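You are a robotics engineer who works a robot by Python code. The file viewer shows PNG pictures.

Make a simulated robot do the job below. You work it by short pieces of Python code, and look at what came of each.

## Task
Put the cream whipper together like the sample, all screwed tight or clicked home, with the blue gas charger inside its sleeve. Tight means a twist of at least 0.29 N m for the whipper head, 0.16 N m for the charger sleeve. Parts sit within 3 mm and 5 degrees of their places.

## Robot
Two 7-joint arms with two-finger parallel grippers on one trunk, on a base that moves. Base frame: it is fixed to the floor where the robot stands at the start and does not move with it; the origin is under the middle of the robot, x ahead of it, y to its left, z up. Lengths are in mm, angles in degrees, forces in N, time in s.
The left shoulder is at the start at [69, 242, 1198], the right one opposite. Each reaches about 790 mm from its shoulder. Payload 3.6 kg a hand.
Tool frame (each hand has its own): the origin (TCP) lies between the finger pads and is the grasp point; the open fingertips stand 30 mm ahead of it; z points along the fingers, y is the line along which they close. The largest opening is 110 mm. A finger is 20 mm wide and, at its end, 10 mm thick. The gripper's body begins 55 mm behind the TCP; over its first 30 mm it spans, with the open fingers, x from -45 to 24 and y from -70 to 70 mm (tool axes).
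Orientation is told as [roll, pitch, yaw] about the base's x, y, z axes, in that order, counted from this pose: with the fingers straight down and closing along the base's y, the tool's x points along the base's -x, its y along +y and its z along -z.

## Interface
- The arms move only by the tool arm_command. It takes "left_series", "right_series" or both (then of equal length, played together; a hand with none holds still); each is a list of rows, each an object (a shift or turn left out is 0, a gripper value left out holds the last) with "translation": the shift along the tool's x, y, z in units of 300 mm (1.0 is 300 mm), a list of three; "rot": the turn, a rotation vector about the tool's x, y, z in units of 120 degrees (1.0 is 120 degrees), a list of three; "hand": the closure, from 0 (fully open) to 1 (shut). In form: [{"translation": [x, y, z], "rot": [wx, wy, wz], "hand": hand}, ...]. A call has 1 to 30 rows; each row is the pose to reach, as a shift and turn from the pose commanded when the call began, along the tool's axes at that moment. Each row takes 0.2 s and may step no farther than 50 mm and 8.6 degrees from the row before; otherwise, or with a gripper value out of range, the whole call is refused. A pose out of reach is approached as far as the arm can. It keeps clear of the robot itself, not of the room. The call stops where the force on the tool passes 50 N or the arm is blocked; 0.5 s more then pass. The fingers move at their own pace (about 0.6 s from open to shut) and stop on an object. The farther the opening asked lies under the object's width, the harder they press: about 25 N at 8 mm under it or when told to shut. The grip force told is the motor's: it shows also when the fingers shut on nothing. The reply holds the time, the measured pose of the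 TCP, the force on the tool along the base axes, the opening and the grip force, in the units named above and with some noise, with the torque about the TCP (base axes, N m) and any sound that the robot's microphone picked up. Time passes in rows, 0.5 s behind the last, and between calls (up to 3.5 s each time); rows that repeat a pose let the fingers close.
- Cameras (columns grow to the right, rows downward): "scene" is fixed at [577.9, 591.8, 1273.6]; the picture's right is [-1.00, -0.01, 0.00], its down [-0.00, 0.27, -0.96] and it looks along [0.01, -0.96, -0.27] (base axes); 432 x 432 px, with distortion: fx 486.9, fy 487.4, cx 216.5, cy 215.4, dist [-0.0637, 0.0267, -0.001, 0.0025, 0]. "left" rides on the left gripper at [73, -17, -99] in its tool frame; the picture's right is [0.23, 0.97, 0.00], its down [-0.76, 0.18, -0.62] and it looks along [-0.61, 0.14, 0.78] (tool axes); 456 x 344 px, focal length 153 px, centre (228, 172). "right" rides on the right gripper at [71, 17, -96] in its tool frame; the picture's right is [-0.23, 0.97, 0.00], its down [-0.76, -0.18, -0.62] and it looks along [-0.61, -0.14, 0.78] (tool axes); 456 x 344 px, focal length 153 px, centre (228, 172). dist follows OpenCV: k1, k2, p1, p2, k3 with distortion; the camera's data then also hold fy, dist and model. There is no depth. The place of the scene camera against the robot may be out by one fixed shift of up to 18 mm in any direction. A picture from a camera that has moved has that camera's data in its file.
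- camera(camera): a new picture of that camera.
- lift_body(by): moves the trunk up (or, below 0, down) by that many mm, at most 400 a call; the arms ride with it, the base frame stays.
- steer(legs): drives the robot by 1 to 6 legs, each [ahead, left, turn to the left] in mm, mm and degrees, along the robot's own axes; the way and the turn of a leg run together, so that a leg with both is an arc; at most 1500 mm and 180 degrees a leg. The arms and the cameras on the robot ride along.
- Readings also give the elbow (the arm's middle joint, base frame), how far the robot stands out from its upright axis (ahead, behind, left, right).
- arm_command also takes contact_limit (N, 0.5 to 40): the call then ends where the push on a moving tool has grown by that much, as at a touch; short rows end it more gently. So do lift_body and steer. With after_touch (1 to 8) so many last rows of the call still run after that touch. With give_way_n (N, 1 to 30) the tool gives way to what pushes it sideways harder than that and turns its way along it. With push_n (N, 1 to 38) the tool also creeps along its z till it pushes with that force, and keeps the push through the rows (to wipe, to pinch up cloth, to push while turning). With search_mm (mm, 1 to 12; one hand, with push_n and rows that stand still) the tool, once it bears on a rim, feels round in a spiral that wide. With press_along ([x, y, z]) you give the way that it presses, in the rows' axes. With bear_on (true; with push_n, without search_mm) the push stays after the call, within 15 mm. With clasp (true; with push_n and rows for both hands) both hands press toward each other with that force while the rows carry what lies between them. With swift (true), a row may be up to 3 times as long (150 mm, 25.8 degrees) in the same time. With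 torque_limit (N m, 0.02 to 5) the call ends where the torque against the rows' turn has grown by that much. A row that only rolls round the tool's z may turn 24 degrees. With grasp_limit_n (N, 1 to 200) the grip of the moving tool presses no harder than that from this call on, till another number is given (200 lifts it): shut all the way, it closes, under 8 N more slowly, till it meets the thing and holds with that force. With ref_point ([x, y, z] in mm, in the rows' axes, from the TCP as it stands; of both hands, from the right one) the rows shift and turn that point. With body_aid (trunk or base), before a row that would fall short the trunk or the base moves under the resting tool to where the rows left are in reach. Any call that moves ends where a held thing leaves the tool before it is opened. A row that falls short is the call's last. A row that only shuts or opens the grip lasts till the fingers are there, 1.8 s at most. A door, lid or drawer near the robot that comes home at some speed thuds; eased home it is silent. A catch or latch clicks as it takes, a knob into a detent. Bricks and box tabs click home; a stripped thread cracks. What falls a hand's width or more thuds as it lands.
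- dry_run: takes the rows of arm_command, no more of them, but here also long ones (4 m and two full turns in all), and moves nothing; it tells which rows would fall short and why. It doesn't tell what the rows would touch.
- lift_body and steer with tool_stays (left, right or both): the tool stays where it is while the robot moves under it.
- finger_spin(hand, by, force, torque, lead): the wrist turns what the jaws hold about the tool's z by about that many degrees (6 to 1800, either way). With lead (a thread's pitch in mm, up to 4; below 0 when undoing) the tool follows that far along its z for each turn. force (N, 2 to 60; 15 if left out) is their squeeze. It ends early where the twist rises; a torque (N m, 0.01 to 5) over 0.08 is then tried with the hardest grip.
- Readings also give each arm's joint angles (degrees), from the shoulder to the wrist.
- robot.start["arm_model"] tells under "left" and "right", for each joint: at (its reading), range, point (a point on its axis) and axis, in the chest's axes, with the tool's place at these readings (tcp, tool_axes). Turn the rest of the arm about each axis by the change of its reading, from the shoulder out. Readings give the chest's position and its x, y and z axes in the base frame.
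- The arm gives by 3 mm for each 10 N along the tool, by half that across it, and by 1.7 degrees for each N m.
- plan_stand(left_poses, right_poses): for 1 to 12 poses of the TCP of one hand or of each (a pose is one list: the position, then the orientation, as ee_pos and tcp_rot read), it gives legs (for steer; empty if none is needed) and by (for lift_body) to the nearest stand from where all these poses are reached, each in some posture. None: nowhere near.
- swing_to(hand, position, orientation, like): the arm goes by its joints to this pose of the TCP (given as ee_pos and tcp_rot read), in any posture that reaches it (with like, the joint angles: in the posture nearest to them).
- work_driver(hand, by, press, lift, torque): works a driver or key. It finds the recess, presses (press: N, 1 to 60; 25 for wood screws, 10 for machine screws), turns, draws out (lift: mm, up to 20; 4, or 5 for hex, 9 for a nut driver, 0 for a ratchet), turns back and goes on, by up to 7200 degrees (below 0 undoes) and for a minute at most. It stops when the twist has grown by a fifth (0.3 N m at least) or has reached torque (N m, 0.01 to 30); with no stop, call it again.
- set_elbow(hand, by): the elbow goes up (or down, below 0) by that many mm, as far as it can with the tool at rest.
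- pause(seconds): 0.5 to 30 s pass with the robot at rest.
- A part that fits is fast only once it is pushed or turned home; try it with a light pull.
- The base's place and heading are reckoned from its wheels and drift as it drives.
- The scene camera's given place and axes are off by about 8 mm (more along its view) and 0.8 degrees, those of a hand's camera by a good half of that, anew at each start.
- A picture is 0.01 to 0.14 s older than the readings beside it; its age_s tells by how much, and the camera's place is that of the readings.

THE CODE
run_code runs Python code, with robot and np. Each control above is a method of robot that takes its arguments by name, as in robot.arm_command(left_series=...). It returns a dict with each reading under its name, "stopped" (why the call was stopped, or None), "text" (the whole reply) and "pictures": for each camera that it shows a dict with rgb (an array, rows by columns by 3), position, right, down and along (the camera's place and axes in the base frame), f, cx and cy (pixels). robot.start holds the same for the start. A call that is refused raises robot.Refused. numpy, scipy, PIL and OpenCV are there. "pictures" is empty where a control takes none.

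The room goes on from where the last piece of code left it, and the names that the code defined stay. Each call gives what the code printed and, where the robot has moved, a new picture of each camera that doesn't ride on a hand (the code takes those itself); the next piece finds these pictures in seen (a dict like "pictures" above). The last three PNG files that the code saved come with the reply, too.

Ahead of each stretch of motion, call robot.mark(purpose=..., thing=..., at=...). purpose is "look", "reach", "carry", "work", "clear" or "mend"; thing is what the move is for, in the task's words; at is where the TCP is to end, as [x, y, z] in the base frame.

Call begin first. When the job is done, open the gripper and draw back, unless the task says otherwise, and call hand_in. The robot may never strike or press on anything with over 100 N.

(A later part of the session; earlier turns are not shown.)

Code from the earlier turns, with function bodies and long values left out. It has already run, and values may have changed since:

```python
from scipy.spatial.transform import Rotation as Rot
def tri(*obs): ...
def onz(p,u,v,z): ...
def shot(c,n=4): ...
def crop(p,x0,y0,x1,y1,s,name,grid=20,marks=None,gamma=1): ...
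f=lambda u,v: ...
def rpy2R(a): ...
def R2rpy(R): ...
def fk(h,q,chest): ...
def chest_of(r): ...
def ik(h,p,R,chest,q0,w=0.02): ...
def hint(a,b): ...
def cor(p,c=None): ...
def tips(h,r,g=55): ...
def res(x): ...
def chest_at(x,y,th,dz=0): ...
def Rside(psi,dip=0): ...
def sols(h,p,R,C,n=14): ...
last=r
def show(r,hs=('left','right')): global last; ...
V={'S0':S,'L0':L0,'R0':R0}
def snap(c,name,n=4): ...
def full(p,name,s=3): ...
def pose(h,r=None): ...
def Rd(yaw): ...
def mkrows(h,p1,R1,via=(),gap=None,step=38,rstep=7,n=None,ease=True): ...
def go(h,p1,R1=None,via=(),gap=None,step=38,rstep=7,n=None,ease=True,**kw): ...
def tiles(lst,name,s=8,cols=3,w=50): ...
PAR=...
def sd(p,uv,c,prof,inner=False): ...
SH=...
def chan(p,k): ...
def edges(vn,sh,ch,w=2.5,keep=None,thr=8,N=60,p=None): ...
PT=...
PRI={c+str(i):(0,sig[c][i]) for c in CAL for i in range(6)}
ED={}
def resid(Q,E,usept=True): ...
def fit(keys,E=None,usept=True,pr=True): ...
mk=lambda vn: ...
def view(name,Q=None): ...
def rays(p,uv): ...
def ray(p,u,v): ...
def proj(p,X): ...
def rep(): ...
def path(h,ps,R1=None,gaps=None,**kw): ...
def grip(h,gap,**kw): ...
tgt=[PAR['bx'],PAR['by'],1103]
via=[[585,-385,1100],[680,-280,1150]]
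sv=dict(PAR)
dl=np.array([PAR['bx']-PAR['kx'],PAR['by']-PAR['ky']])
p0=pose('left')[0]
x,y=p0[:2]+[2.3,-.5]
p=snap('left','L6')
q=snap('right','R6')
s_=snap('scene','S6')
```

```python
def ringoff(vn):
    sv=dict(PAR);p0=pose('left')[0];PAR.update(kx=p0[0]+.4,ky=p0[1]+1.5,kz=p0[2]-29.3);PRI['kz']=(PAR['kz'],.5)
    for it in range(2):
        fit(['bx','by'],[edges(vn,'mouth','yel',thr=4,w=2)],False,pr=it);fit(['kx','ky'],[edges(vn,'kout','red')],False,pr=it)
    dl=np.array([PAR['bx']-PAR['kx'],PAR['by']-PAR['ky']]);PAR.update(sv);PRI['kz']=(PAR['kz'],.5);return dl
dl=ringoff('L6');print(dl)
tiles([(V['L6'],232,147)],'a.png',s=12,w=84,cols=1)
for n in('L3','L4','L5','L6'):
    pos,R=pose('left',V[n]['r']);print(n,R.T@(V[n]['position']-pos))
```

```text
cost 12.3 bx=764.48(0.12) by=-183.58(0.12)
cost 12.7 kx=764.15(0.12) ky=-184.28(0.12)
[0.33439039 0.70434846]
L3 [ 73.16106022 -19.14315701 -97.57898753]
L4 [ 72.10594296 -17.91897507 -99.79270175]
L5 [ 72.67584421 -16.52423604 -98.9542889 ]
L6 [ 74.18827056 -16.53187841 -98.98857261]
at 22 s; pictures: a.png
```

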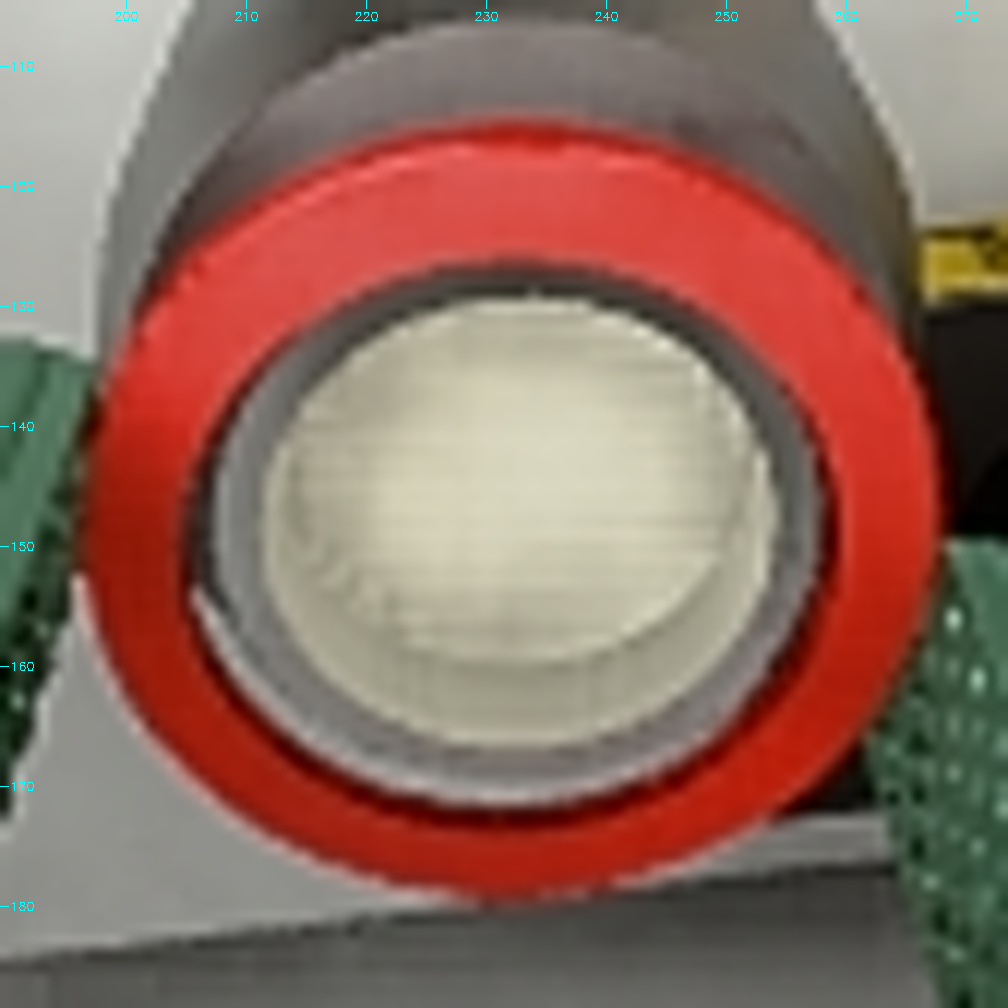

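```python
print([robot.camera(camera='left')['pictures']['left']['position'].tolist() for _ in range(4)])
p0=pose('left')[0];x,y=p0[:2]+[.1,1.1]
path('left',[[x,y,z] for z in[1097,1096.2,1095.2,1094,1092,1089,1085,1081,1079,1077.7,1076.8,1076,1075.2,1074.4,1073.6,1072.8]],contact_limit=2.5)
p=snap('left','L7');q=snap('right','R7');s_=snap('scene','S7');tiles([(p,230,150),(q,290,50),(s_,110,200)],'a.png',s=5,w=90,cols=3)
```

```text
[[692.3, -163.8, 1195.3], [692.3, -163.8, 1195.3], [692.3, -163.8, 1195.3], [692.3, -163.8, 1195.3]]
t 24.7 stopped stopped in row 9 (left hand): the force on the tool changed by as much as was asked; the commanded pose now lies on the row's line, as far along as the tool got base [142.1, -88.8, -30.2] chest [186.6, -117.1, 1201.1]
  left [764.6, -185.2, 1086.5] [0.0, -0.2, -30.0] F [-1.7, -0.2, 0.7] T [0.02, 0.04, 0.01] gap 67.3 12.3 q [110.0, 33.5, -96.4, 72.1, 137.2, -114.4, 76.5] el [634.3, 71.6, 1252.7]
  * left joints allow a turn about the tool's z of [280.0, -120.0]
  * stopped in row 9 (left hand) the force on the tool changed by as much as was asked; the commanded pose now lies on the row's line, as far along as the tool got
at 25 s; pictures: scene, a.png
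```

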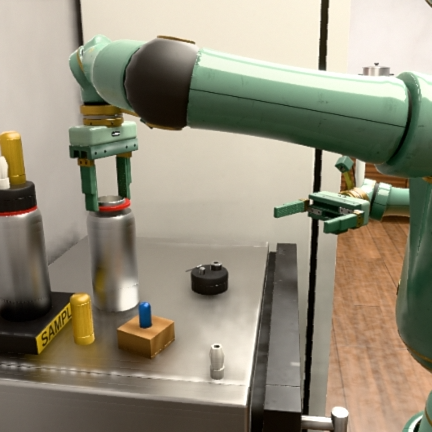

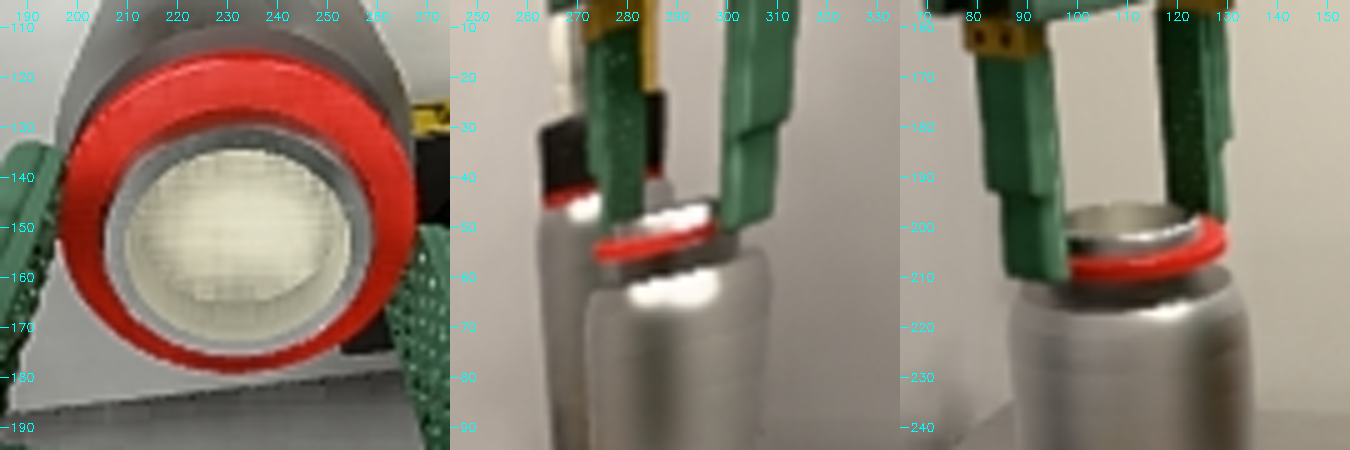

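```python
p0=pose('left')[0];x,y=p0[:2]+[-.3,-.2]
path('left',[[x,y,z] for z in[1084.5,1082,1080,1078.5,1077.5,1076.7,1076,1075.2,1074.4,1073.6,1072.8]],contact_limit=4)
p=snap('left','L8');q=snap('right','R8');s_=snap('scene','S8');tiles([(p,230,150),(q,290,50),(s_,110,200)],'a.png',s=5,w=90,cols=3)
```

```text
t 27.6 stopped stopped in row 11 (left hand): the force on the tool changed by as much as was asked; the commanded pose now lies on the row's line, as far along as the tool got base [142.1, -88.8, -30.2] chest [186.6, -117.0, 1201.0]
  left [764.3, -184.7, 1074.5] [0.1, -0.1, -29.9] F [-0.7, 1.0, 1.0] T [0.01, -0.01, 0.0] gap 67.3 12.6 q [108.8, 33.8, -96.3, 72.7, 135.7, -113.1, 76.2] el [636.7, 73.7, 1248.4]
  * left joints allow a turn about the tool's z of [280.0, -120.0]
  * stopped in row 11 (left hand) the force on the tool changed by as much as was asked; the commanded pose now lies on the row's line, as far along as the tool got
at 28 s; pictures: scene, a.png
```

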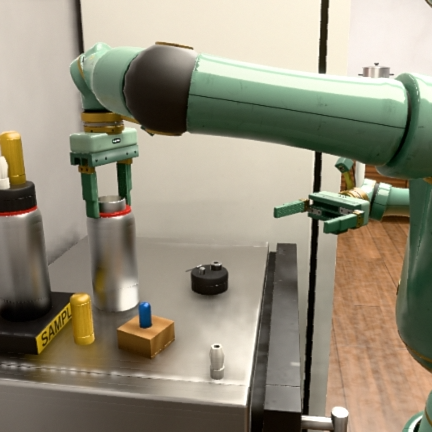

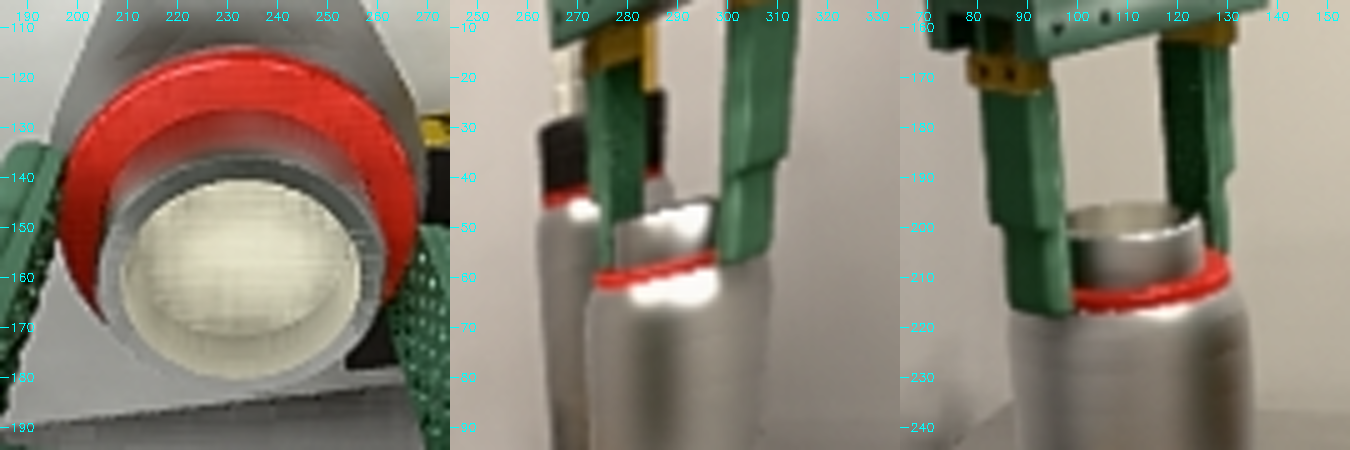

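```python
ED['L8','mouth']=edges('L8','mouth','lum');sv=dict(PAR);fit(['bx','by'],[ED['L8','mouth']],False);PAR.update(sv)
print('lever tip',tri((view('L1'),214.7,102.3),(view('L2'),321.5,163),(view('S0'),185,271)),'root',tri((view('L1'),220.3,90.7),(view('L2'),357.5,149)))
robot.mark(purpose='clear',thing='red gasket ring',at=[764,-185,1110])
grip('left',88)
hx,hy=PAR['hx'],PAR['hy'];p0=pose('left')[0]
robot.mark(purpose='reach',thing='whipper head',at=[hx,hy,920])
go('left',[hx,hy,960],Rd(-25),via=[[p0[0],p0[1],1150],[p0[0],p0[1],1170],[hx,hy,1190],[hx,hy,1080]],step=42)
p=snap('left','L9');q=snap('right','R9');s_=snap('scene','S9');full(p,'a.png')
```

```text
cost 27.7 bx=764.37(0.12) by=-183.00(0.14)
lever tip (array([ 647.4, -286.2,  894.8]), [2.5, 1.4, 2.6]) root (array([ 620.5, -261.9,  915.2]), [0.5, 0.5])
t 28.2 stopped None base [142.1, -88.8, -30.2] chest [186.7, -117.0, 1201.0]
  left [766.0, -183.7, 1074.8] [0.1, -0.1, -29.9] F [0.3, -0.4, -0.6] T [-0.01, 0.02, 0.0] gap 88.0 0.0 q [108.8, 33.9, -96.3, 72.9, 135.7, -113.1, 76.2] el [636.7, 73.7, 1248.4]
  * left_mean force [-0.02, -0.21, 0.57]
  * right_mean force [-0.19, -0.02, -0.12]
  * left joints allow a turn about the tool's z of [280.0, -120.0]
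t 30.8 stopped None base [142.1, -88.8, -30.2] chest [186.9, -117.2, 1201.0]
  left [602.1, -242.1, 959.4] [0.1, 0.1, -25.3] F [1.0, 0.1, -1.2] T [0.0, 0.01, 0.01] gap 88.0 0.0 q [102.0, 27.4, -104.2, 100.2, 119.2, -92.4, 104.9] el [637.8, 38.2, 1211.7]
  * left joints allow a turn about the tool's z of [310.0, -90.0]
at 31 s; pictures: scene, a.png
```

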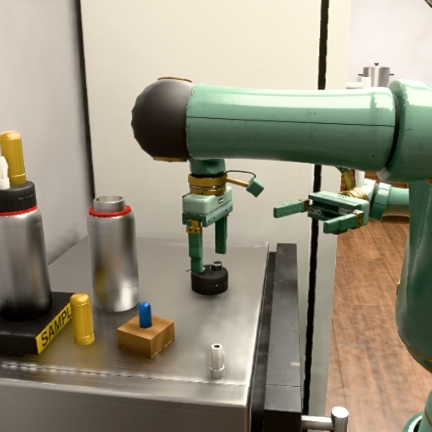

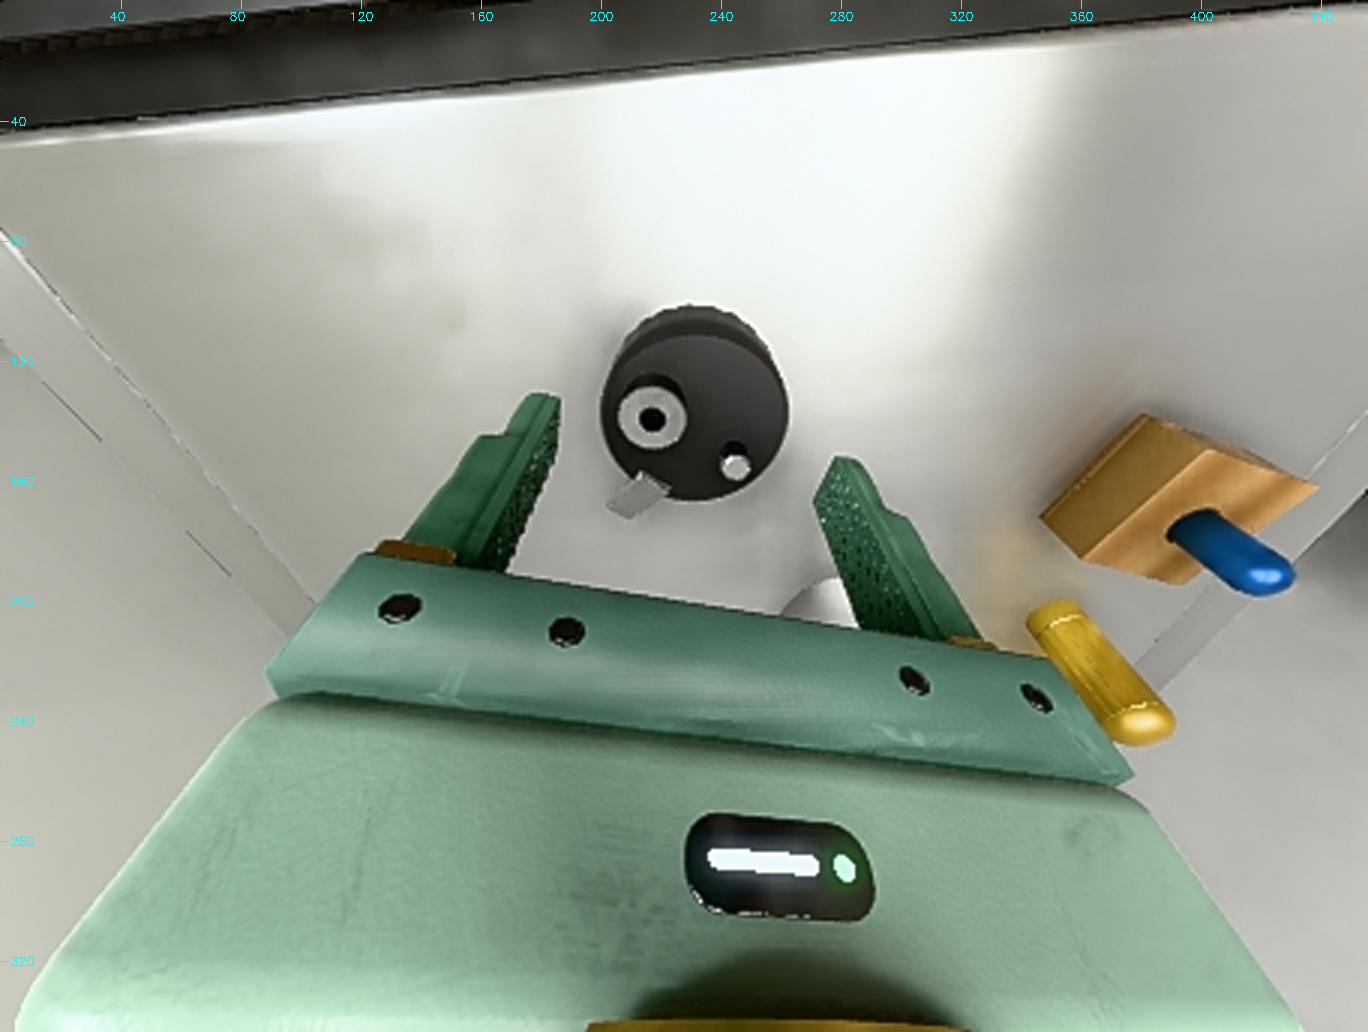

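```python
A_cam={}
def camtcp(p):
    h=p['cam'];A=np.stack([p['right'],p['down'],p['along']],1);R=A@A_cam[h].T
    U,_,Vt=np.linalg.svd(R);R=U@Vt
    return p['position']-R@t_cam[h],R
t_cam={}
for h,ns in(('left',['L%d'%i for i in range(10)]),('right',['R%d'%i for i in range(10)])):
    As=[];ts=[]
    for n in ns:
        p=V[n];pos,R=pose(h,p.get('r',robot.start));As.append(R.T@np.stack([p['right'],p['down'],p['along']],1));ts.append(R.T@(p['position']-pos))
    A_cam[h]=Rot.from_matrix(As).mean().as_matrix();print(h,np.mean(ts,0),np.std(ts,0))
t_cam={'left':np.array([73,-17,-99.]),'right':np.array([71,17,-96.])}
for h,c in(('left','L'),('right','R')):
  for i in range(1,10):
    p=V[c+str(i)];r=p['r'];a,R=camtcp(p);print(c,i,r[h+'_ee_pos'],a.round(1),R2rpy(R).round(2) if c=='L' else '',fk(h,r[h+'_joint angles'],chest_of(r))[0].round(1))
ED['L9','head']=edges('L9','head','dark',keep=lambda u,v:(v<152)|(u>226));ED['L9','vtop']=edges('L9','vtop','lum');ED['L9','vhole']=edges('L9','vhole','dark');PT.append(('L9','s',(244.6,155)))
sv=dict(PAR);fit(['hx','hy','vx','vy'],[ED['L9',k] for k in('head','vtop','vhole')],False);PAR.update(sv)
```

```text
left [ 72.98704309 -17.09189406 -99.14878805] [0.72039158 0.9667192  0.82765779]
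right [ 70.44690062  15.6964754  -94.54732006] [0.25152926 0.70015121 0.96728695]
L 1 [628.6, -241.1, 1236.1] [ 627.8 -240.6 1236.1] [ -0.06   0.04 -30.5 ] [ 627.8 -240.8 1237.1]
L 2 [584.2, -383.3, 947.5] [ 583.7 -383.8  948.3] [  0.08  -0.23 -29.86] [ 584.6 -383.6  948.6]
L 3 [587.1, -384.3, 911.5] [ 586.1 -385.9  910.2] [ -0.07   0.16 -29.89] [ 587.  -385.4  910.9]
L 4 [584.4, -385.1, 911.1] [ 584.6 -386.   911.7] [  0.01   0.46 -29.83] [ 585.7 -385.6  912.3]
L 5 [762.6, -184.9, 1104.0] [ 763.2 -184.7 1104. ] [ -0.02  -0.26 -30.  ] [ 763.3 -185.2 1104.8]
L 6 [765.2, -186.6, 1096.6] [ 764.4 -185.8 1096.6] [  0.03  -0.24 -30.04] [ 766.  -185.6 1097.3]
L 7 [764.6, -185.2, 1086.5] [ 765.6 -183.7 1086.2] [  0.02  -0.09 -30.01] [ 765.4 -185.  1086.6]
L 8 [764.3, -184.7, 1074.5] [ 765.  -185.  1073.8] [  0.05  -0.25 -29.94] [ 765.5 -184.7 1075.7]
L 9 [602.1, -242.1, 959.4] [ 603.2 -242.6  960.3] [  0.07   0.1  -25.31] [ 602.7 -243.4  960.2]
R 1 [418.6, -259.9, 1009.4] [ 418.6 -258.9 1008.8]  [ 418.4 -260.3 1010.1]
R 2 [418.4, -259.4, 1009.6] [ 418.4 -258.4 1009.1]  [ 418.4 -259.9 1010.7]
R 3 [417.8, -259.9, 1009.8] [ 418.3 -258.4 1008.9]  [ 418.5 -259.8 1010.4]
R 4 [417.9, -260.0, 1009.8] [ 418.4 -258.5 1008.9]  [ 418.6 -259.9 1010.2]
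R 5 [418.0, -259.9, 1009.8] [ 418.5 -258.5 1009. ]  [ 419.  -260.3 1010.6]
R 6 [417.9, -259.8, 1009.8] [ 418.5 -256.6 1009.4]  [ 418.6 -259.7 1010.2]
R 7 [417.8, -259.9, 1009.9] [ 418.4 -256.7 1009.4]  [ 418.8 -260.3 1010.8]
R 8 [417.8, -259.8, 1009.8] [ 418.4 -256.6 1009.4]  [ 418.8 -260.2 1010.7]
R 9 [418.0, -259.9, 1009.8] [ 418.6 -256.7 1009.4]  [ 418.8 -260.2 1010.1]
cost 17.5 hx=603.76(0.15) hy=-241.86(0.14) vx=591.53(0.09) vy=-253.47(0.08)
at 31 s; pictures: none, as the robot has not moved
```

```python
p0=pose('left')[0];x,y=p0[:2]+[.4,.4]
path('left',[[x,y,z] for z in[945,930,922,921,921,921,921,921,921]],Rd(-25.3),gaps=[None]*3+[0]*6,grasp_limit_n=35)
p=snap('left','L10');q=snap('right','R10');tiles([(p,230,150),(q,290,150)],'a.png',s=6,w=110,cols=2)
C1=chest_of(last);q0=np.array(last['right_joint angles'])
for psi in(15,25,38):
    print(psi);q=q0.copy();R1=Rside(psi);B=np.array([765,-184,1008.])
    pa,Ra=pose('right')
    for row in mkrows('right',B-10*R1[:,2],R1,via=[B-200*R1[:,2],B-120*R1[:,2]]):
        P_=pa+Ra@np.array(row['translation'])*300;R_=Ra@Rot.from_rotvec(np.array(row['rot'])*120,degrees=True).as_matrix()
        q,e=ik('right',P_,R_,C1,q);print(P_.round(),q.round(),fk('right',q,C1)[2][3].round(),round(e,1))
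```

```text
t 32.7 stopped None base [142.1, -88.8, -30.2] chest [186.5, -116.9, 1201.1]
  left [602.4, -244.1, 923.5] [-0.4, -0.2, -25.2] F [0.5, 1.7, 4.1] T [-0.11, 0.0, 0.01] gap 69.7 24.9 q [97.5, 26.9, -105.0, 98.8, 113.4, -89.1, 103.7] el [634.8, 35.6, 1190.8]
  * left_mean force [0.63, 0.83, 4.29]
  * right_mean force [0.26, -0.08, -0.07]
  * left joints allow a turn about the tool's z of [290.0, -90.0]
15
[ 439. -256. 1010.] [  22.   41.  -56.  136.   30.  -17. -166.] [  54. -535.  959.] 0.0
[ 463. -252. 1009.] [  23.   36.  -55.  132.   30.  -20. -165.] [  74. -521.  947.] 0.0
[ 489. -248. 1009.] [  25.   31.  -55.  129.   29.  -23. -164.] [  96. -505.  936.] 0.0
[ 520. -242. 1009.] [  27.   25.  -54.  124.   28.  -25. -164.] [ 120. -486.  927.] 0.0
[ 553. -236. 1009.] [  28.   19.  -54.  118.   26.  -27. -164.] [ 147. -464.  921.] 0.0
[ 588. -229. 1008.] [  30.   12.  -53.  111.   24.  -27. -164.] [ 174. -441.  919.] 0.0
[ 623. -221. 1008.] [  32.    6.  -52.  104.   21.  -27. -164.] [ 200. -416.  920.] 0.0
[ 655. -213. 1008.] [  34.   -0.  -50.   96.   18.  -26. -165.] [ 224. -392.  926.] 0.0
[ 685. -205. 1008.] [  35.   -6.  -49.   88.   15.  -24. -166.] [ 245. -370.  934.] 0.0
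[ 711. -198. 1008.] [  37.  -11.  -47.   81.   12.  -21. -167.] [ 264. -350.  945.] 0.0
[ 734. -192. 1008.] [  39.  -16.  -45.   73.    9.  -18. -168.] [ 280. -332.  957.] 0.0
[ 755. -187. 1008.] [  41.  -20.  -42.   66.    5.  -15. -169.] [ 296. -314.  971.] 0.0
25
[ 440. -261. 1010.] [  24.   42.  -57.  135.   31.  -16. -166.] [  56. -543.  965.] 0.0
[ 464. -261. 1009.] [  27.   39.  -57.  132.   32.  -17. -165.] [  77. -537.  959.] 0.0
[ 491. -261. 1009.] [  30.   35.  -57.  127.   33.  -18. -165.] [ 101. -530.  955.] 0.0
[ 522. -259. 1009.] [  33.   30.  -58.  122.   33.  -19. -165.] [ 128. -521.  951.] 0.0
[ 557. -256. 1009.] [  36.   25.  -58.  116.   33.  -19. -165.] [ 156. -509.  949.] 0.0
[ 592. -249. 1008.] [  39.   20.  -58.  109.   33.  -19. -165.] [ 186. -493.  949.] 0.0
[ 627. -240. 1008.] [  42.   14.  -59.  101.   32.  -18. -166.] [ 215. -474.  952.] 0.0
[ 660. -230. 1008.] [  44.    9.  -59.   93.   31.  -17. -166.] [ 241. -454.  957.] 0.0
[ 689. -218. 1008.] [  47.    3.  -58.   86.   30.  -16. -167.] [ 264. -434.  965.] 0.0
[ 714. -208. 1008.] [  49.   -2.  -58.   78.   29.  -14. -168.] [ 284. -415.  974.] 0.0
[ 736. -198. 1008.] [  51.   -6.  -58.   71.   28.  -11. -169.] [ 301. -398.  985.] 0.0
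[ 756. -188. 1008.] [  53.  -10.  -58.   63.   27.   -8. -170.] [ 317. -381.  998.] 0.0
38
[ 440. -265. 1010.] [  26.   44.  -58.  135.   32.  -14. -166.] [  59. -551.  973.] 0.0
[ 465. -270. 1009.] [  31.   42.  -60.  130.   34.  -13. -166.] [  82. -556.  976.] 0.0
[ 493. -275. 1009.] [  37.   40.  -63.  125.   36.  -11. -166.] [ 109. -559.  981.] 0.0
[ 525. -278. 1009.] [  43.   37.  -66.  119.   38.   -9. -166.] [ 139. -561.  989.] 0.0
[ 561. -278. 1009.] [  50.   33.  -70.  112.   40.   -6. -166.] [ 172. -559. 1000.] 0.0
[ 598. -275. 1008.] [  56.   28.  -74.  104.   41.   -3. -166.] [ 208. -553. 1012.] 0.0
[ 635. -265. 1008.] [  61.   23.  -77.   95.   42.    0. -165.] [ 242. -540. 1025.] 0.0
[ 667. -252. 1008.] [  65.   17.  -80.   86.   42.    3. -164.] [ 274. -522. 1037.] 0.0
[ 695. -235. 1008.] [  68.   11.  -83.   78.   42.    6. -163.] [ 300. -500. 1048.] 0.0
[ 719. -219. 1008.] [  71.    6.  -86.   70.   41.    9. -162.] [ 322. -478. 1059.] 0.0
[ 739. -204. 1008.] [  73.    0.  -89.   63.   41.   13. -160.] [ 340. -455. 1070.] 0.0
[ 757. -190. 1008.] [  75.   -5.  -92.   54.   40.   16. -158.] [ 355. -429. 1081.] 0.0
at 33 s; pictures: scene, a.png
```

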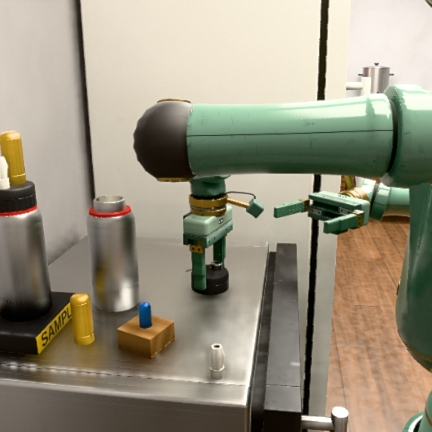

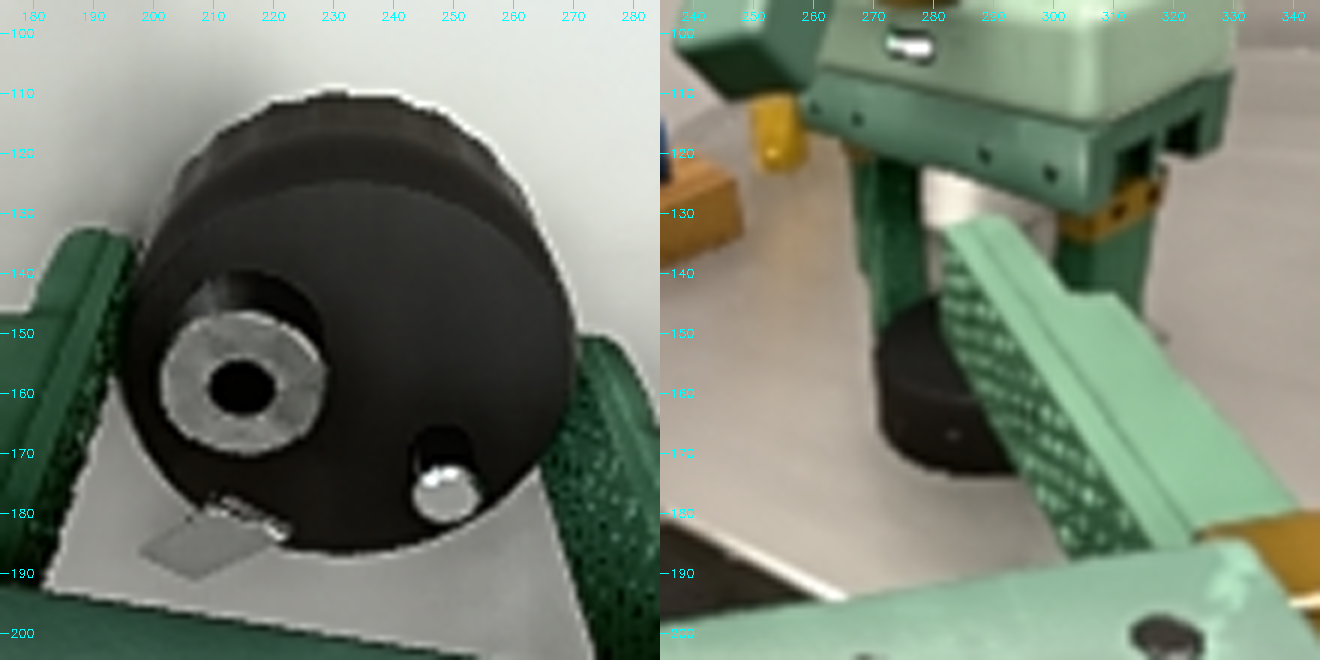

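```python
bx,by=765.2,-184.3
robot.mark(purpose='carry',thing='whipper head',at=[bx,by,1118])
go('left',[bx,by,1118],Rd(-25),via=[[602,-244,1100],[640,-230,1200],[740,-195,1160]],step=42)
robot.mark(purpose='reach',thing='whipper bottle',at=[756,-188,1008])
go('right',[540,-250,1009],Rside(24))
```

```text
t 33.9 stopped stopped in row 4 (left hand): the held thing left the tool; the commanded pose is now the measured one base [142.1, -88.8, -30.2] chest [186.3, -117.2, 1199.9]
  left [609.8, -241.9, 1028.8] [-0.3, -0.2, -25.3] F [-0.2, 0.3, -0.2] T [-0.01, 0.03, 0.01] gap 0.0 18.2 q [109.5, 28.6, -101.2, 100.0, 129.5, -99.3, 105.5] el [631.1, 43.7, 1247.9]
  * left joints allow a turn about the tool's z of [310.0, -100.0]
  * stopped in row 4 (left hand) the held thing left the tool; the commanded pose is now the measured one
t 35.4 stopped None base [142.1, -88.8, -30.2] chest [186.3, -116.8, 1199.8]
  right [540.5, -249.6, 1009.1] [27.9, 89.7, -128.3] F [0.6, 0.1, -0.2] T [-0.04, 0.02, 0.0] gap 110.1 0.0 q [27.6, 21.6, -55.2, 122.2, 10.6, -29.9, -146.8] el [136.6, -473.5, 920.3]
  * right joints allow a turn about the tool's z of [130.0, -160.0]
at 35 s; pictures: scene
```

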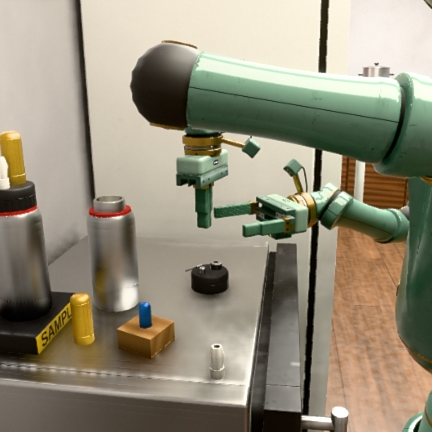

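```python
print(last['text'])
p=snap('left','L11');q=snap('right','R11');s_=snap('scene','S11');full(p,'a.png',2);full(q,'b.png',2)
tiles([(V['S1'],208,275),(s_,208,275),(p,230,110)],'c.png',s=7,w=64)
```

```text
t: 35.4
left_ee_pos: [609.9, -241.6, 1028.8]
left_tcp_rot: [-0.1, -0.2, -25.2]
left_contact_force: [1.0, -0.2, -0.5]
left_ft_torque: [-0.04, 0.04, 0.01]
left_finger_gap: 0.0
left_finger_force: 18.5
left_joint angles: [109.6, 28.5, -101.3, 99.9, 129.7, -99.4, 105.5]
left_elbow: [631.1, 43.7, 1247.9]
right_ee_pos: [540.5, -249.6, 1009.1]
right_tcp_rot: [27.9, 89.7, -128.3]
right_contact_force: [0.6, 0.1, -0.2]
right_ft_torque: [-0.04, 0.02, 0.0]
right_finger_gap: 110.1
right_finger_force: 0.0
right_joint angles: [27.6, 21.6, -55.2, 122.2, 10.6, -29.9, -146.8]
right_elbow: [136.6, -473.5, 920.3]
right joints allow a turn about the tool's z of: [130.0, -160.0]
trunk travel left (down, up): [-313.0, 450.0]
robot x, y, heading: [142.1, -88.8, -30.2]
stands out: [532.0, 327.0, 432.0, 404.0]
chest position: [186.3, -116.8, 1199.8]
chest axes: [[0.8543, -0.5016, -0.1365], [0.5063, 0.8623, -0.0002], [0.1178, -0.0689, 0.9906]]
at 35 s; pictures: a.png, b.png, c.png
```

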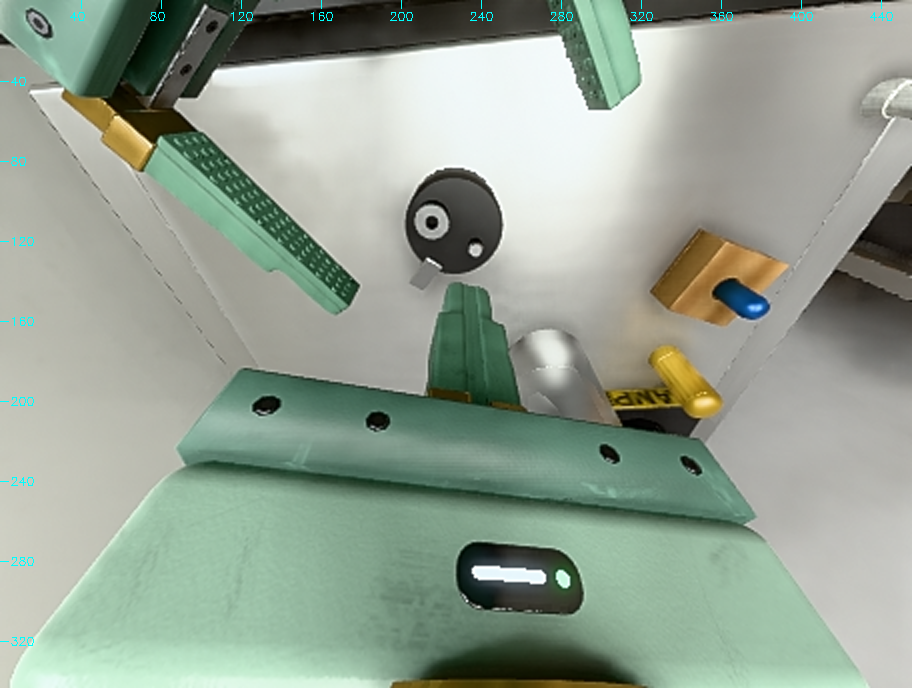

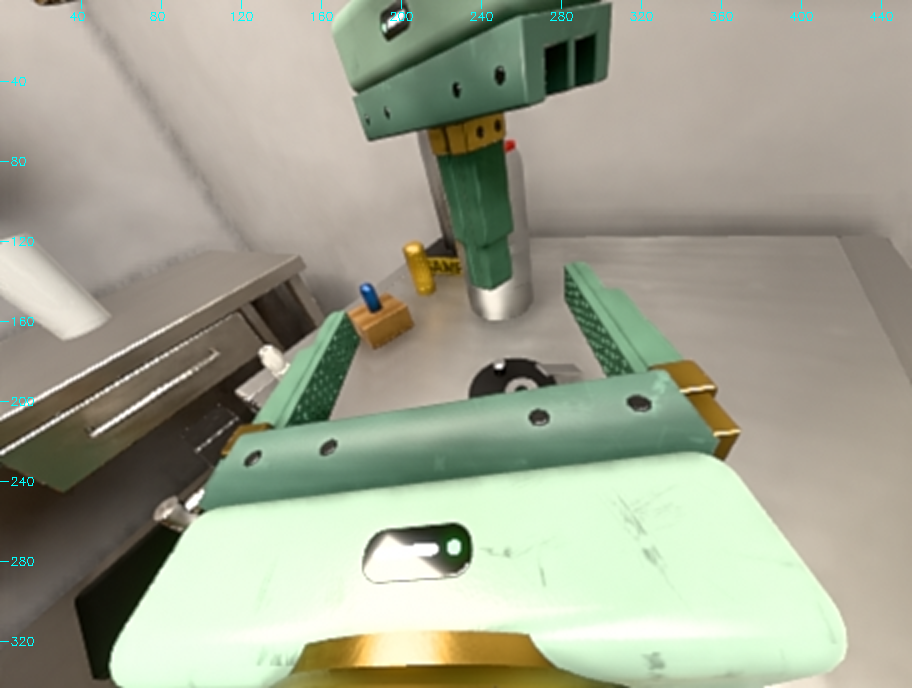

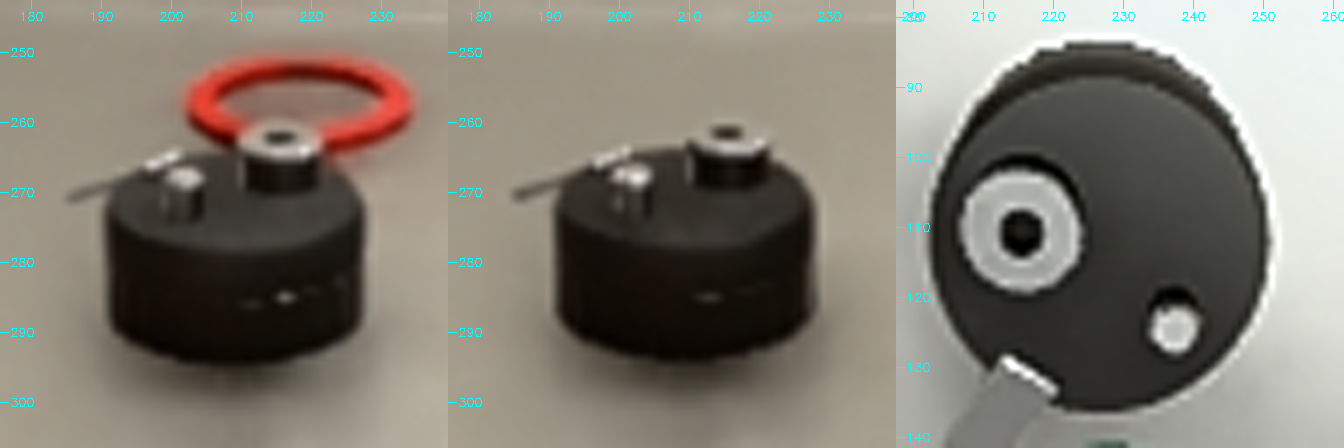

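```python
sv=dict(PAR);PAR['hy']-=2;PAR['vy']-=2
for it in range(3):
    E=[edges('L11','head','dark',keep=lambda u,v:(v<125)|(u>224)),edges('L11','vtop','lum')];fit(['hx','hy','vx','vy'],E,False,pr=it==2)
hx,hy=PAR['hx'],PAR['hy'];PAR.update(sv);print(camtcp(V['L11'])[0])
robot.mark(purpose='mend',thing='whipper head',at=[420,-255,1009])
rr=mkrows('right',[420,-255,1009],Rside(36),step=45)
r=robot.arm_command(right_series=rr,left_series=[{'hand':1-90/110}]*len(rr));show(r)
assert r['stopped'] is None and r['right_ee_pos'][0]<430
robot.mark(purpose='mend',thing='whipper head',at=[hx,hy,917])
go('left',[hx,hy,917],Rd(-30),via=[[hx,hy,990]],step=30)
p=snap('left','L12');q=snap('right','R12');s_=snap('scene','S12');tiles([(p,230,155),(q,290,150),(s_,208,275)],'a.png',s=5,w=110,cols=3)
```

```text
cost 14.9 hx=602.25(0.18) hy=-243.69(0.17) vx=590.31(0.15) vy=-255.68(0.15)
[ 610.10215497 -240.48968531 1027.71298595]
t 36.6 stopped None base [142.1, -88.7, -30.2] chest [186.2, -116.9, 1199.8]
  left [609.9, -241.8, 1029.2] [-0.1, -0.1, -25.2] F [0.3, 0.3, -0.5] T [-0.01, 0.03, -0.01] gap 89.7 0.1 q [109.6, 28.5, -101.3, 99.8, 129.8, -99.4, 105.4] el [631.1, 43.7, 1247.9]
  right [419.7, -255.6, 1007.7] [-101.3, 89.7, 114.7] F [-0.6, 0.4, -0.2] T [0.0, 0.0, 0.01] gap 110.1 0.0 q [22.9, 45.2, -59.9, 138.8, 10.5, -15.7, -147.6] el [43.9, -549.6, 970.6]
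  * left joints allow a turn about the tool's z of [310.0, -100.0]
  * right joints allow a turn about the tool's z of [360.0, -140.0]
t 38.0 stopped None base [142.1, -88.8, -30.2] chest [186.2, -117.0, 1199.9]
  left [602.0, -243.9, 916.0] [0.1, 0.1, -30.2] F [0.4, 0.7, 0.5] T [-0.04, 0.05, 0.0] gap 89.7 0.1 q [95.8, 26.7, -103.8, 98.1, 112.8, -90.4, 99.1] el [632.8, 37.6, 1181.0]
  * left joints allow a turn about the tool's z of [280.0, -100.0]
at 38 s; pictures: scene, a.png
```

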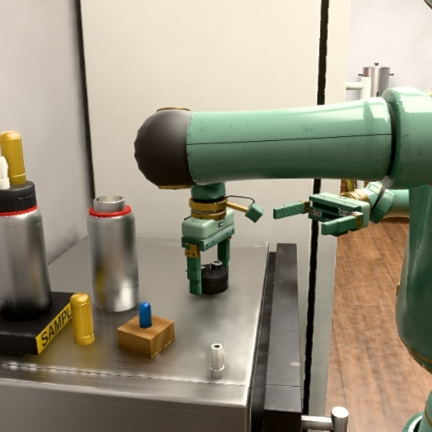

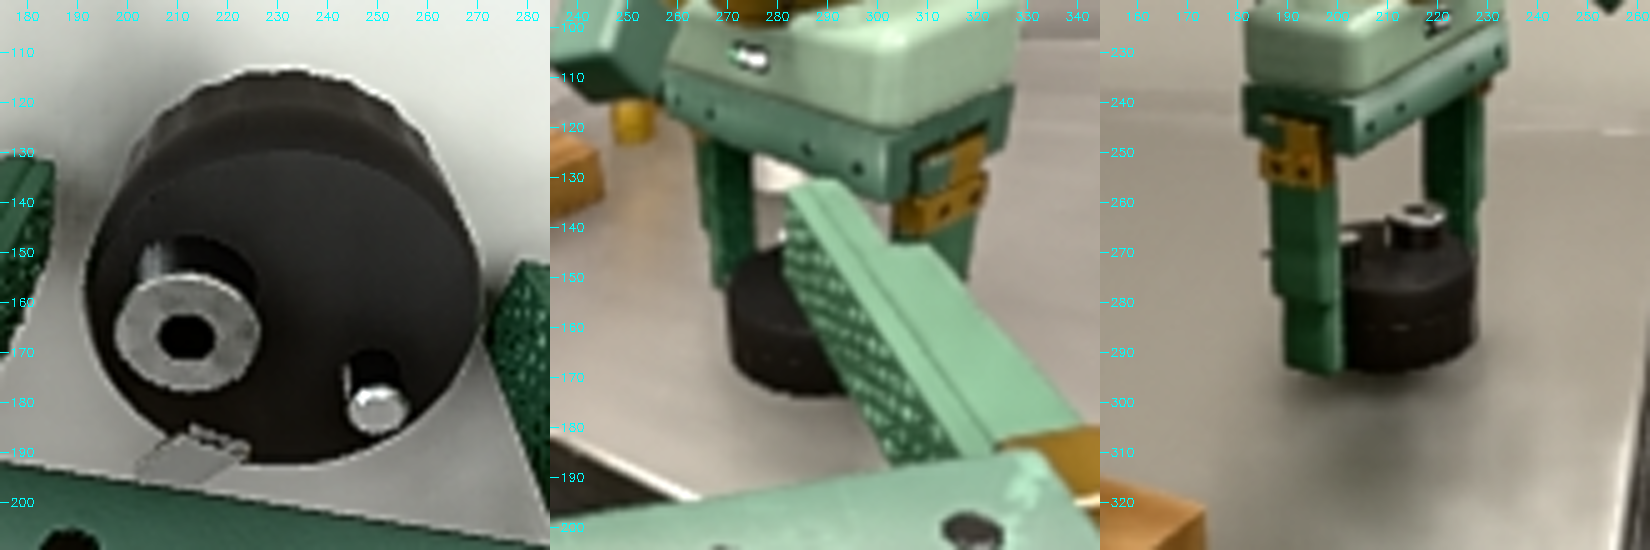

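```python
grip('left',55,grasp_limit_n=40)
p=snap('left','L13')
p0=pose('left')[0]
robot.mark(purpose='carry',thing='whipper head',at=[bx,by,1110])
path('left',[p0+[0,0,z] for z in(1.5,4,8,13,18,23)],contact_limit=10)
p2=snap('left','L14');q=snap('right','R14');s_=snap('scene','S14');tiles([(p,230,155),(p2,230,155),(q,290,150),(s_,208,265)],'a.png',s=5,w=110,cols=2)
```

```text
t 38.8 stopped None base [142.1, -88.8, -30.2] chest [186.3, -117.1, 1199.8]
  left [602.6, -243.5, 915.9] [0.1, 0.1, -30.1] F [-1.0, 0.2, -0.3] T [0.0, 0.01, 0.0] gap 68.9 24.8 q [95.7, 26.7, -103.8, 98.1, 112.7, -90.3, 99.1] el [635.8, 33.2, 1181.1]
  * left_mean force [0.34, -0.19, 0.23]
  * right_mean force [0.17, -0.11, 0.0]
  * left joints allow a turn about the tool's z of [280.0, -100.0]
t 40.5 stopped None base [142.1, -88.8, -30.2] chest [186.3, -117.1, 1199.8]
  left [601.5, -244.7, 939.2] [0.1, 0.1, -30.2] F [-0.2, 0.0, -1.1] T [0.0, 0.02, 0.02] gap 68.9 25.1 q [98.5, 27.3, -103.2, 99.4, 116.1, -92.2, 99.9] el [636.4, 37.2, 1195.0]
  * left joints allow a turn about the tool's z of [300.0, -100.0]
at 41 s; pictures: scene, a.png
```

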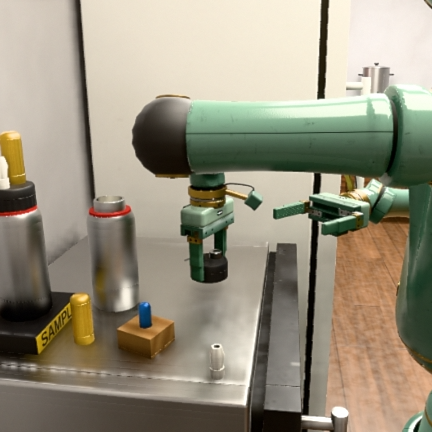

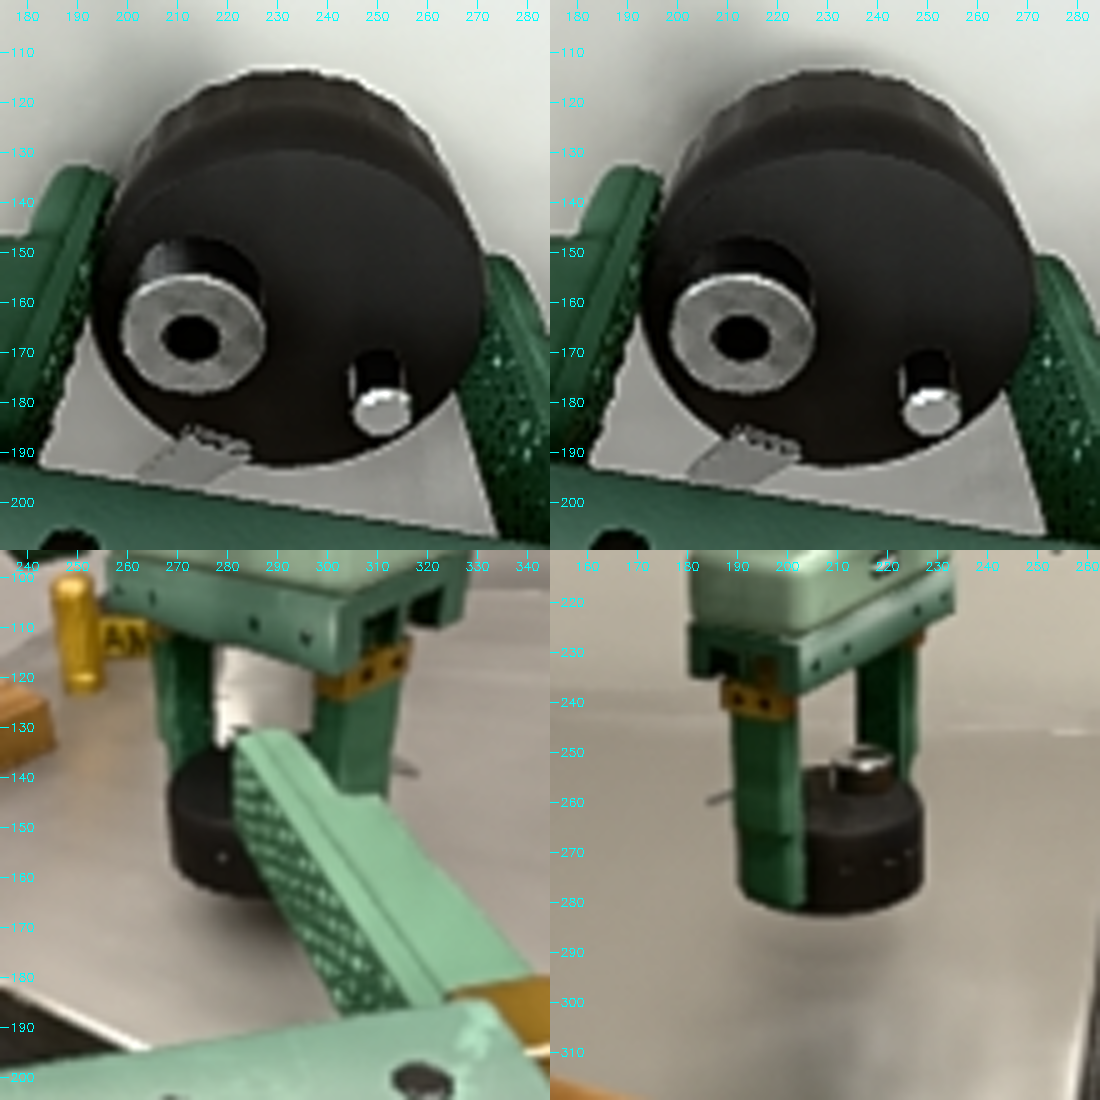

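```python
r=go('left',[bx,by,1109],Rd(-30),via=[[602,-244,1110],[640,-230,1200],[745,-192,1160]],step=28)
assert r['stopped'] is None and r['left_finger_gap']>60
robot.mark(purpose='reach',thing='whipper bottle',at=[756,-188,1006])
Rg=Rside(25);Bg=np.array([bx,by,1006.])
r=go('right',Bg-150*Rg[:,2],Rg)
p=snap('left','L15');q=snap('right','R15');s_=snap('scene','S15');tiles([(p,230,150),(q,235,70),(s_,110,190)],'a.png',s=5,w=110,cols=3)
```

```text
t 44.2 stopped None base [142.1, -88.8, -30.2] chest [186.4, -116.9, 1199.8]
  left [763.8, -183.5, 1107.4] [-0.2, -0.4, -29.8] F [0.2, 0.2, -2.0] T [0.01, -0.02, 0.02] gap 68.9 24.6 q [113.6, 33.2, -98.3, 71.2, 140.7, -115.7, 76.7] el [627.9, 74.8, 1268.6]
  * left joints allow a turn about the tool's z of [280.0, -120.0]
t 46.1 stopped None base [142.1, -88.8, -30.2] chest [186.3, -117.1, 1199.4]
  right [629.7, -245.7, 1007.7] [176.4, 89.5, 21.5] F [0.1, 0.3, -0.2] T [0.0, 0.01, 0.0] gap 110.1 0.1 q [41.1, 13.9, -59.0, 102.4, 12.5, -20.9, -146.6] el [211.3, -470.4, 947.1]
  * right joints allow a turn about the tool's z of [120.0, -170.0]
at 46 s; pictures: scene, a.png
```

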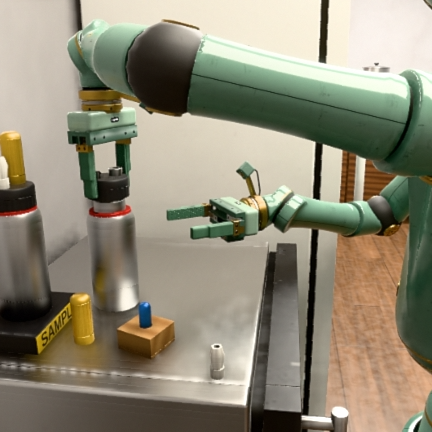

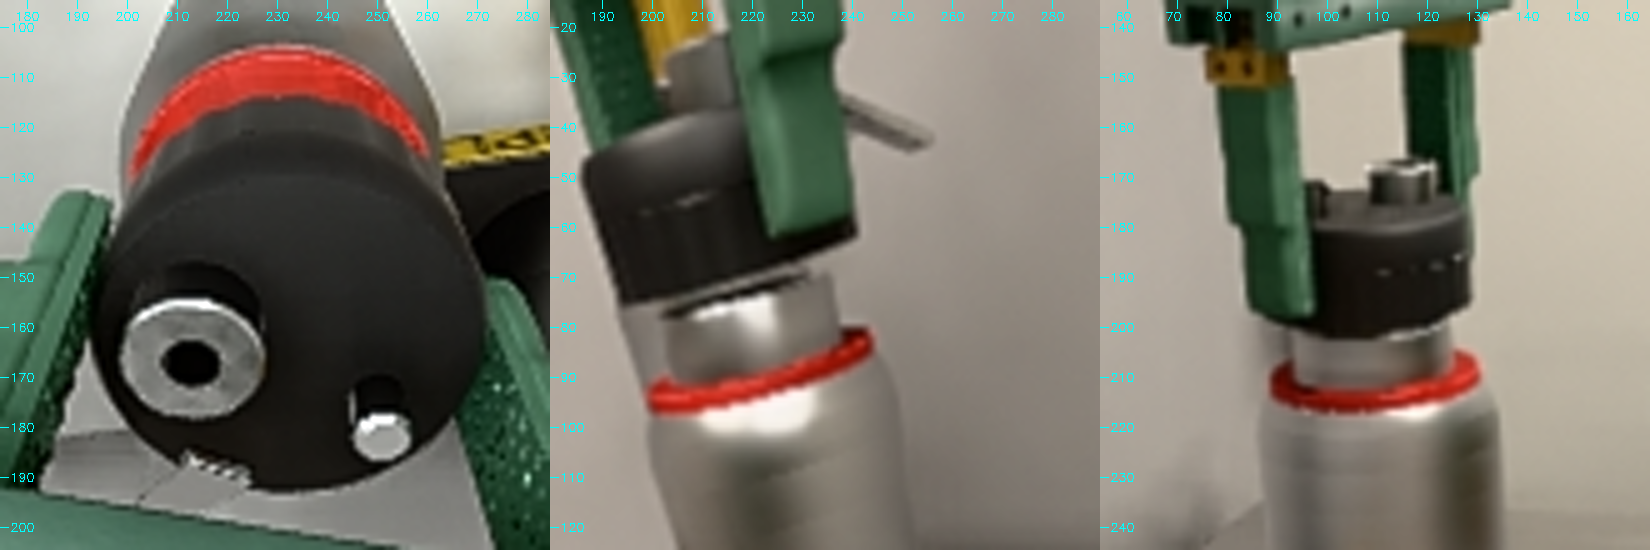

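```python
PAR.update(br=36.5,qx=765.,qy=-184.,qz=1044.7)
SH['body']=lambda Q:((Q['bx'],Q['by']),[(Q['br'],900),(Q['br'],1025)])
SH['qout']=lambda Q:((Q['qx'],Q['qy']),[(Q['gro'],Q['qz']),(Q['gro'],Q['qz']+3.2)])
sv=dict(PAR)
for it in range(2):
    E=[edges('R15','qout','red',keep=lambda u,v:v>92-(u-200)*.28),edges('L15','qout','red',keep=lambda u,v:v<124),edges('S15','qout','red',keep=lambda u,v:v>207)];fit(['qx','qy','qz'],E,False,pr=it)
print('lateral',(np.array([PAR['qx'],PAR['qy'],0])-camtcp(V['R15'])[0])@Rg[:,1],camtcp(V['R15'])[0]);PAR.update(sv)
r=go('right',Bg-12*Rg[:,2],Rg,step=30)
q=snap('right','R16');full(q,'a.png')
```

```text
cost 46.4 qx=764.44(0.10) qy=-183.56(0.14) qz=1044.63(0.12)
lateral -0.15159976372237557 [ 628.96335955 -246.89746274 1006.13913552]
t 47.9 stopped None base [142.1, -88.8, -30.2] chest [186.5, -117.2, 1199.4]
  right [751.5, -189.9, 1005.3] [52.9, 89.7, -102.0] F [-0.4, -0.4, -0.5] T [0.02, 0.03, 0.03] gap 110.1 0.1 q [55.2, -8.0, -62.4, 64.8, 8.2, -7.8, -147.0] el [318.0, -392.3, 1001.0]
  * right joints allow a turn about the tool's z of [120.0, -170.0]
at 48 s; pictures: scene, a.png
```

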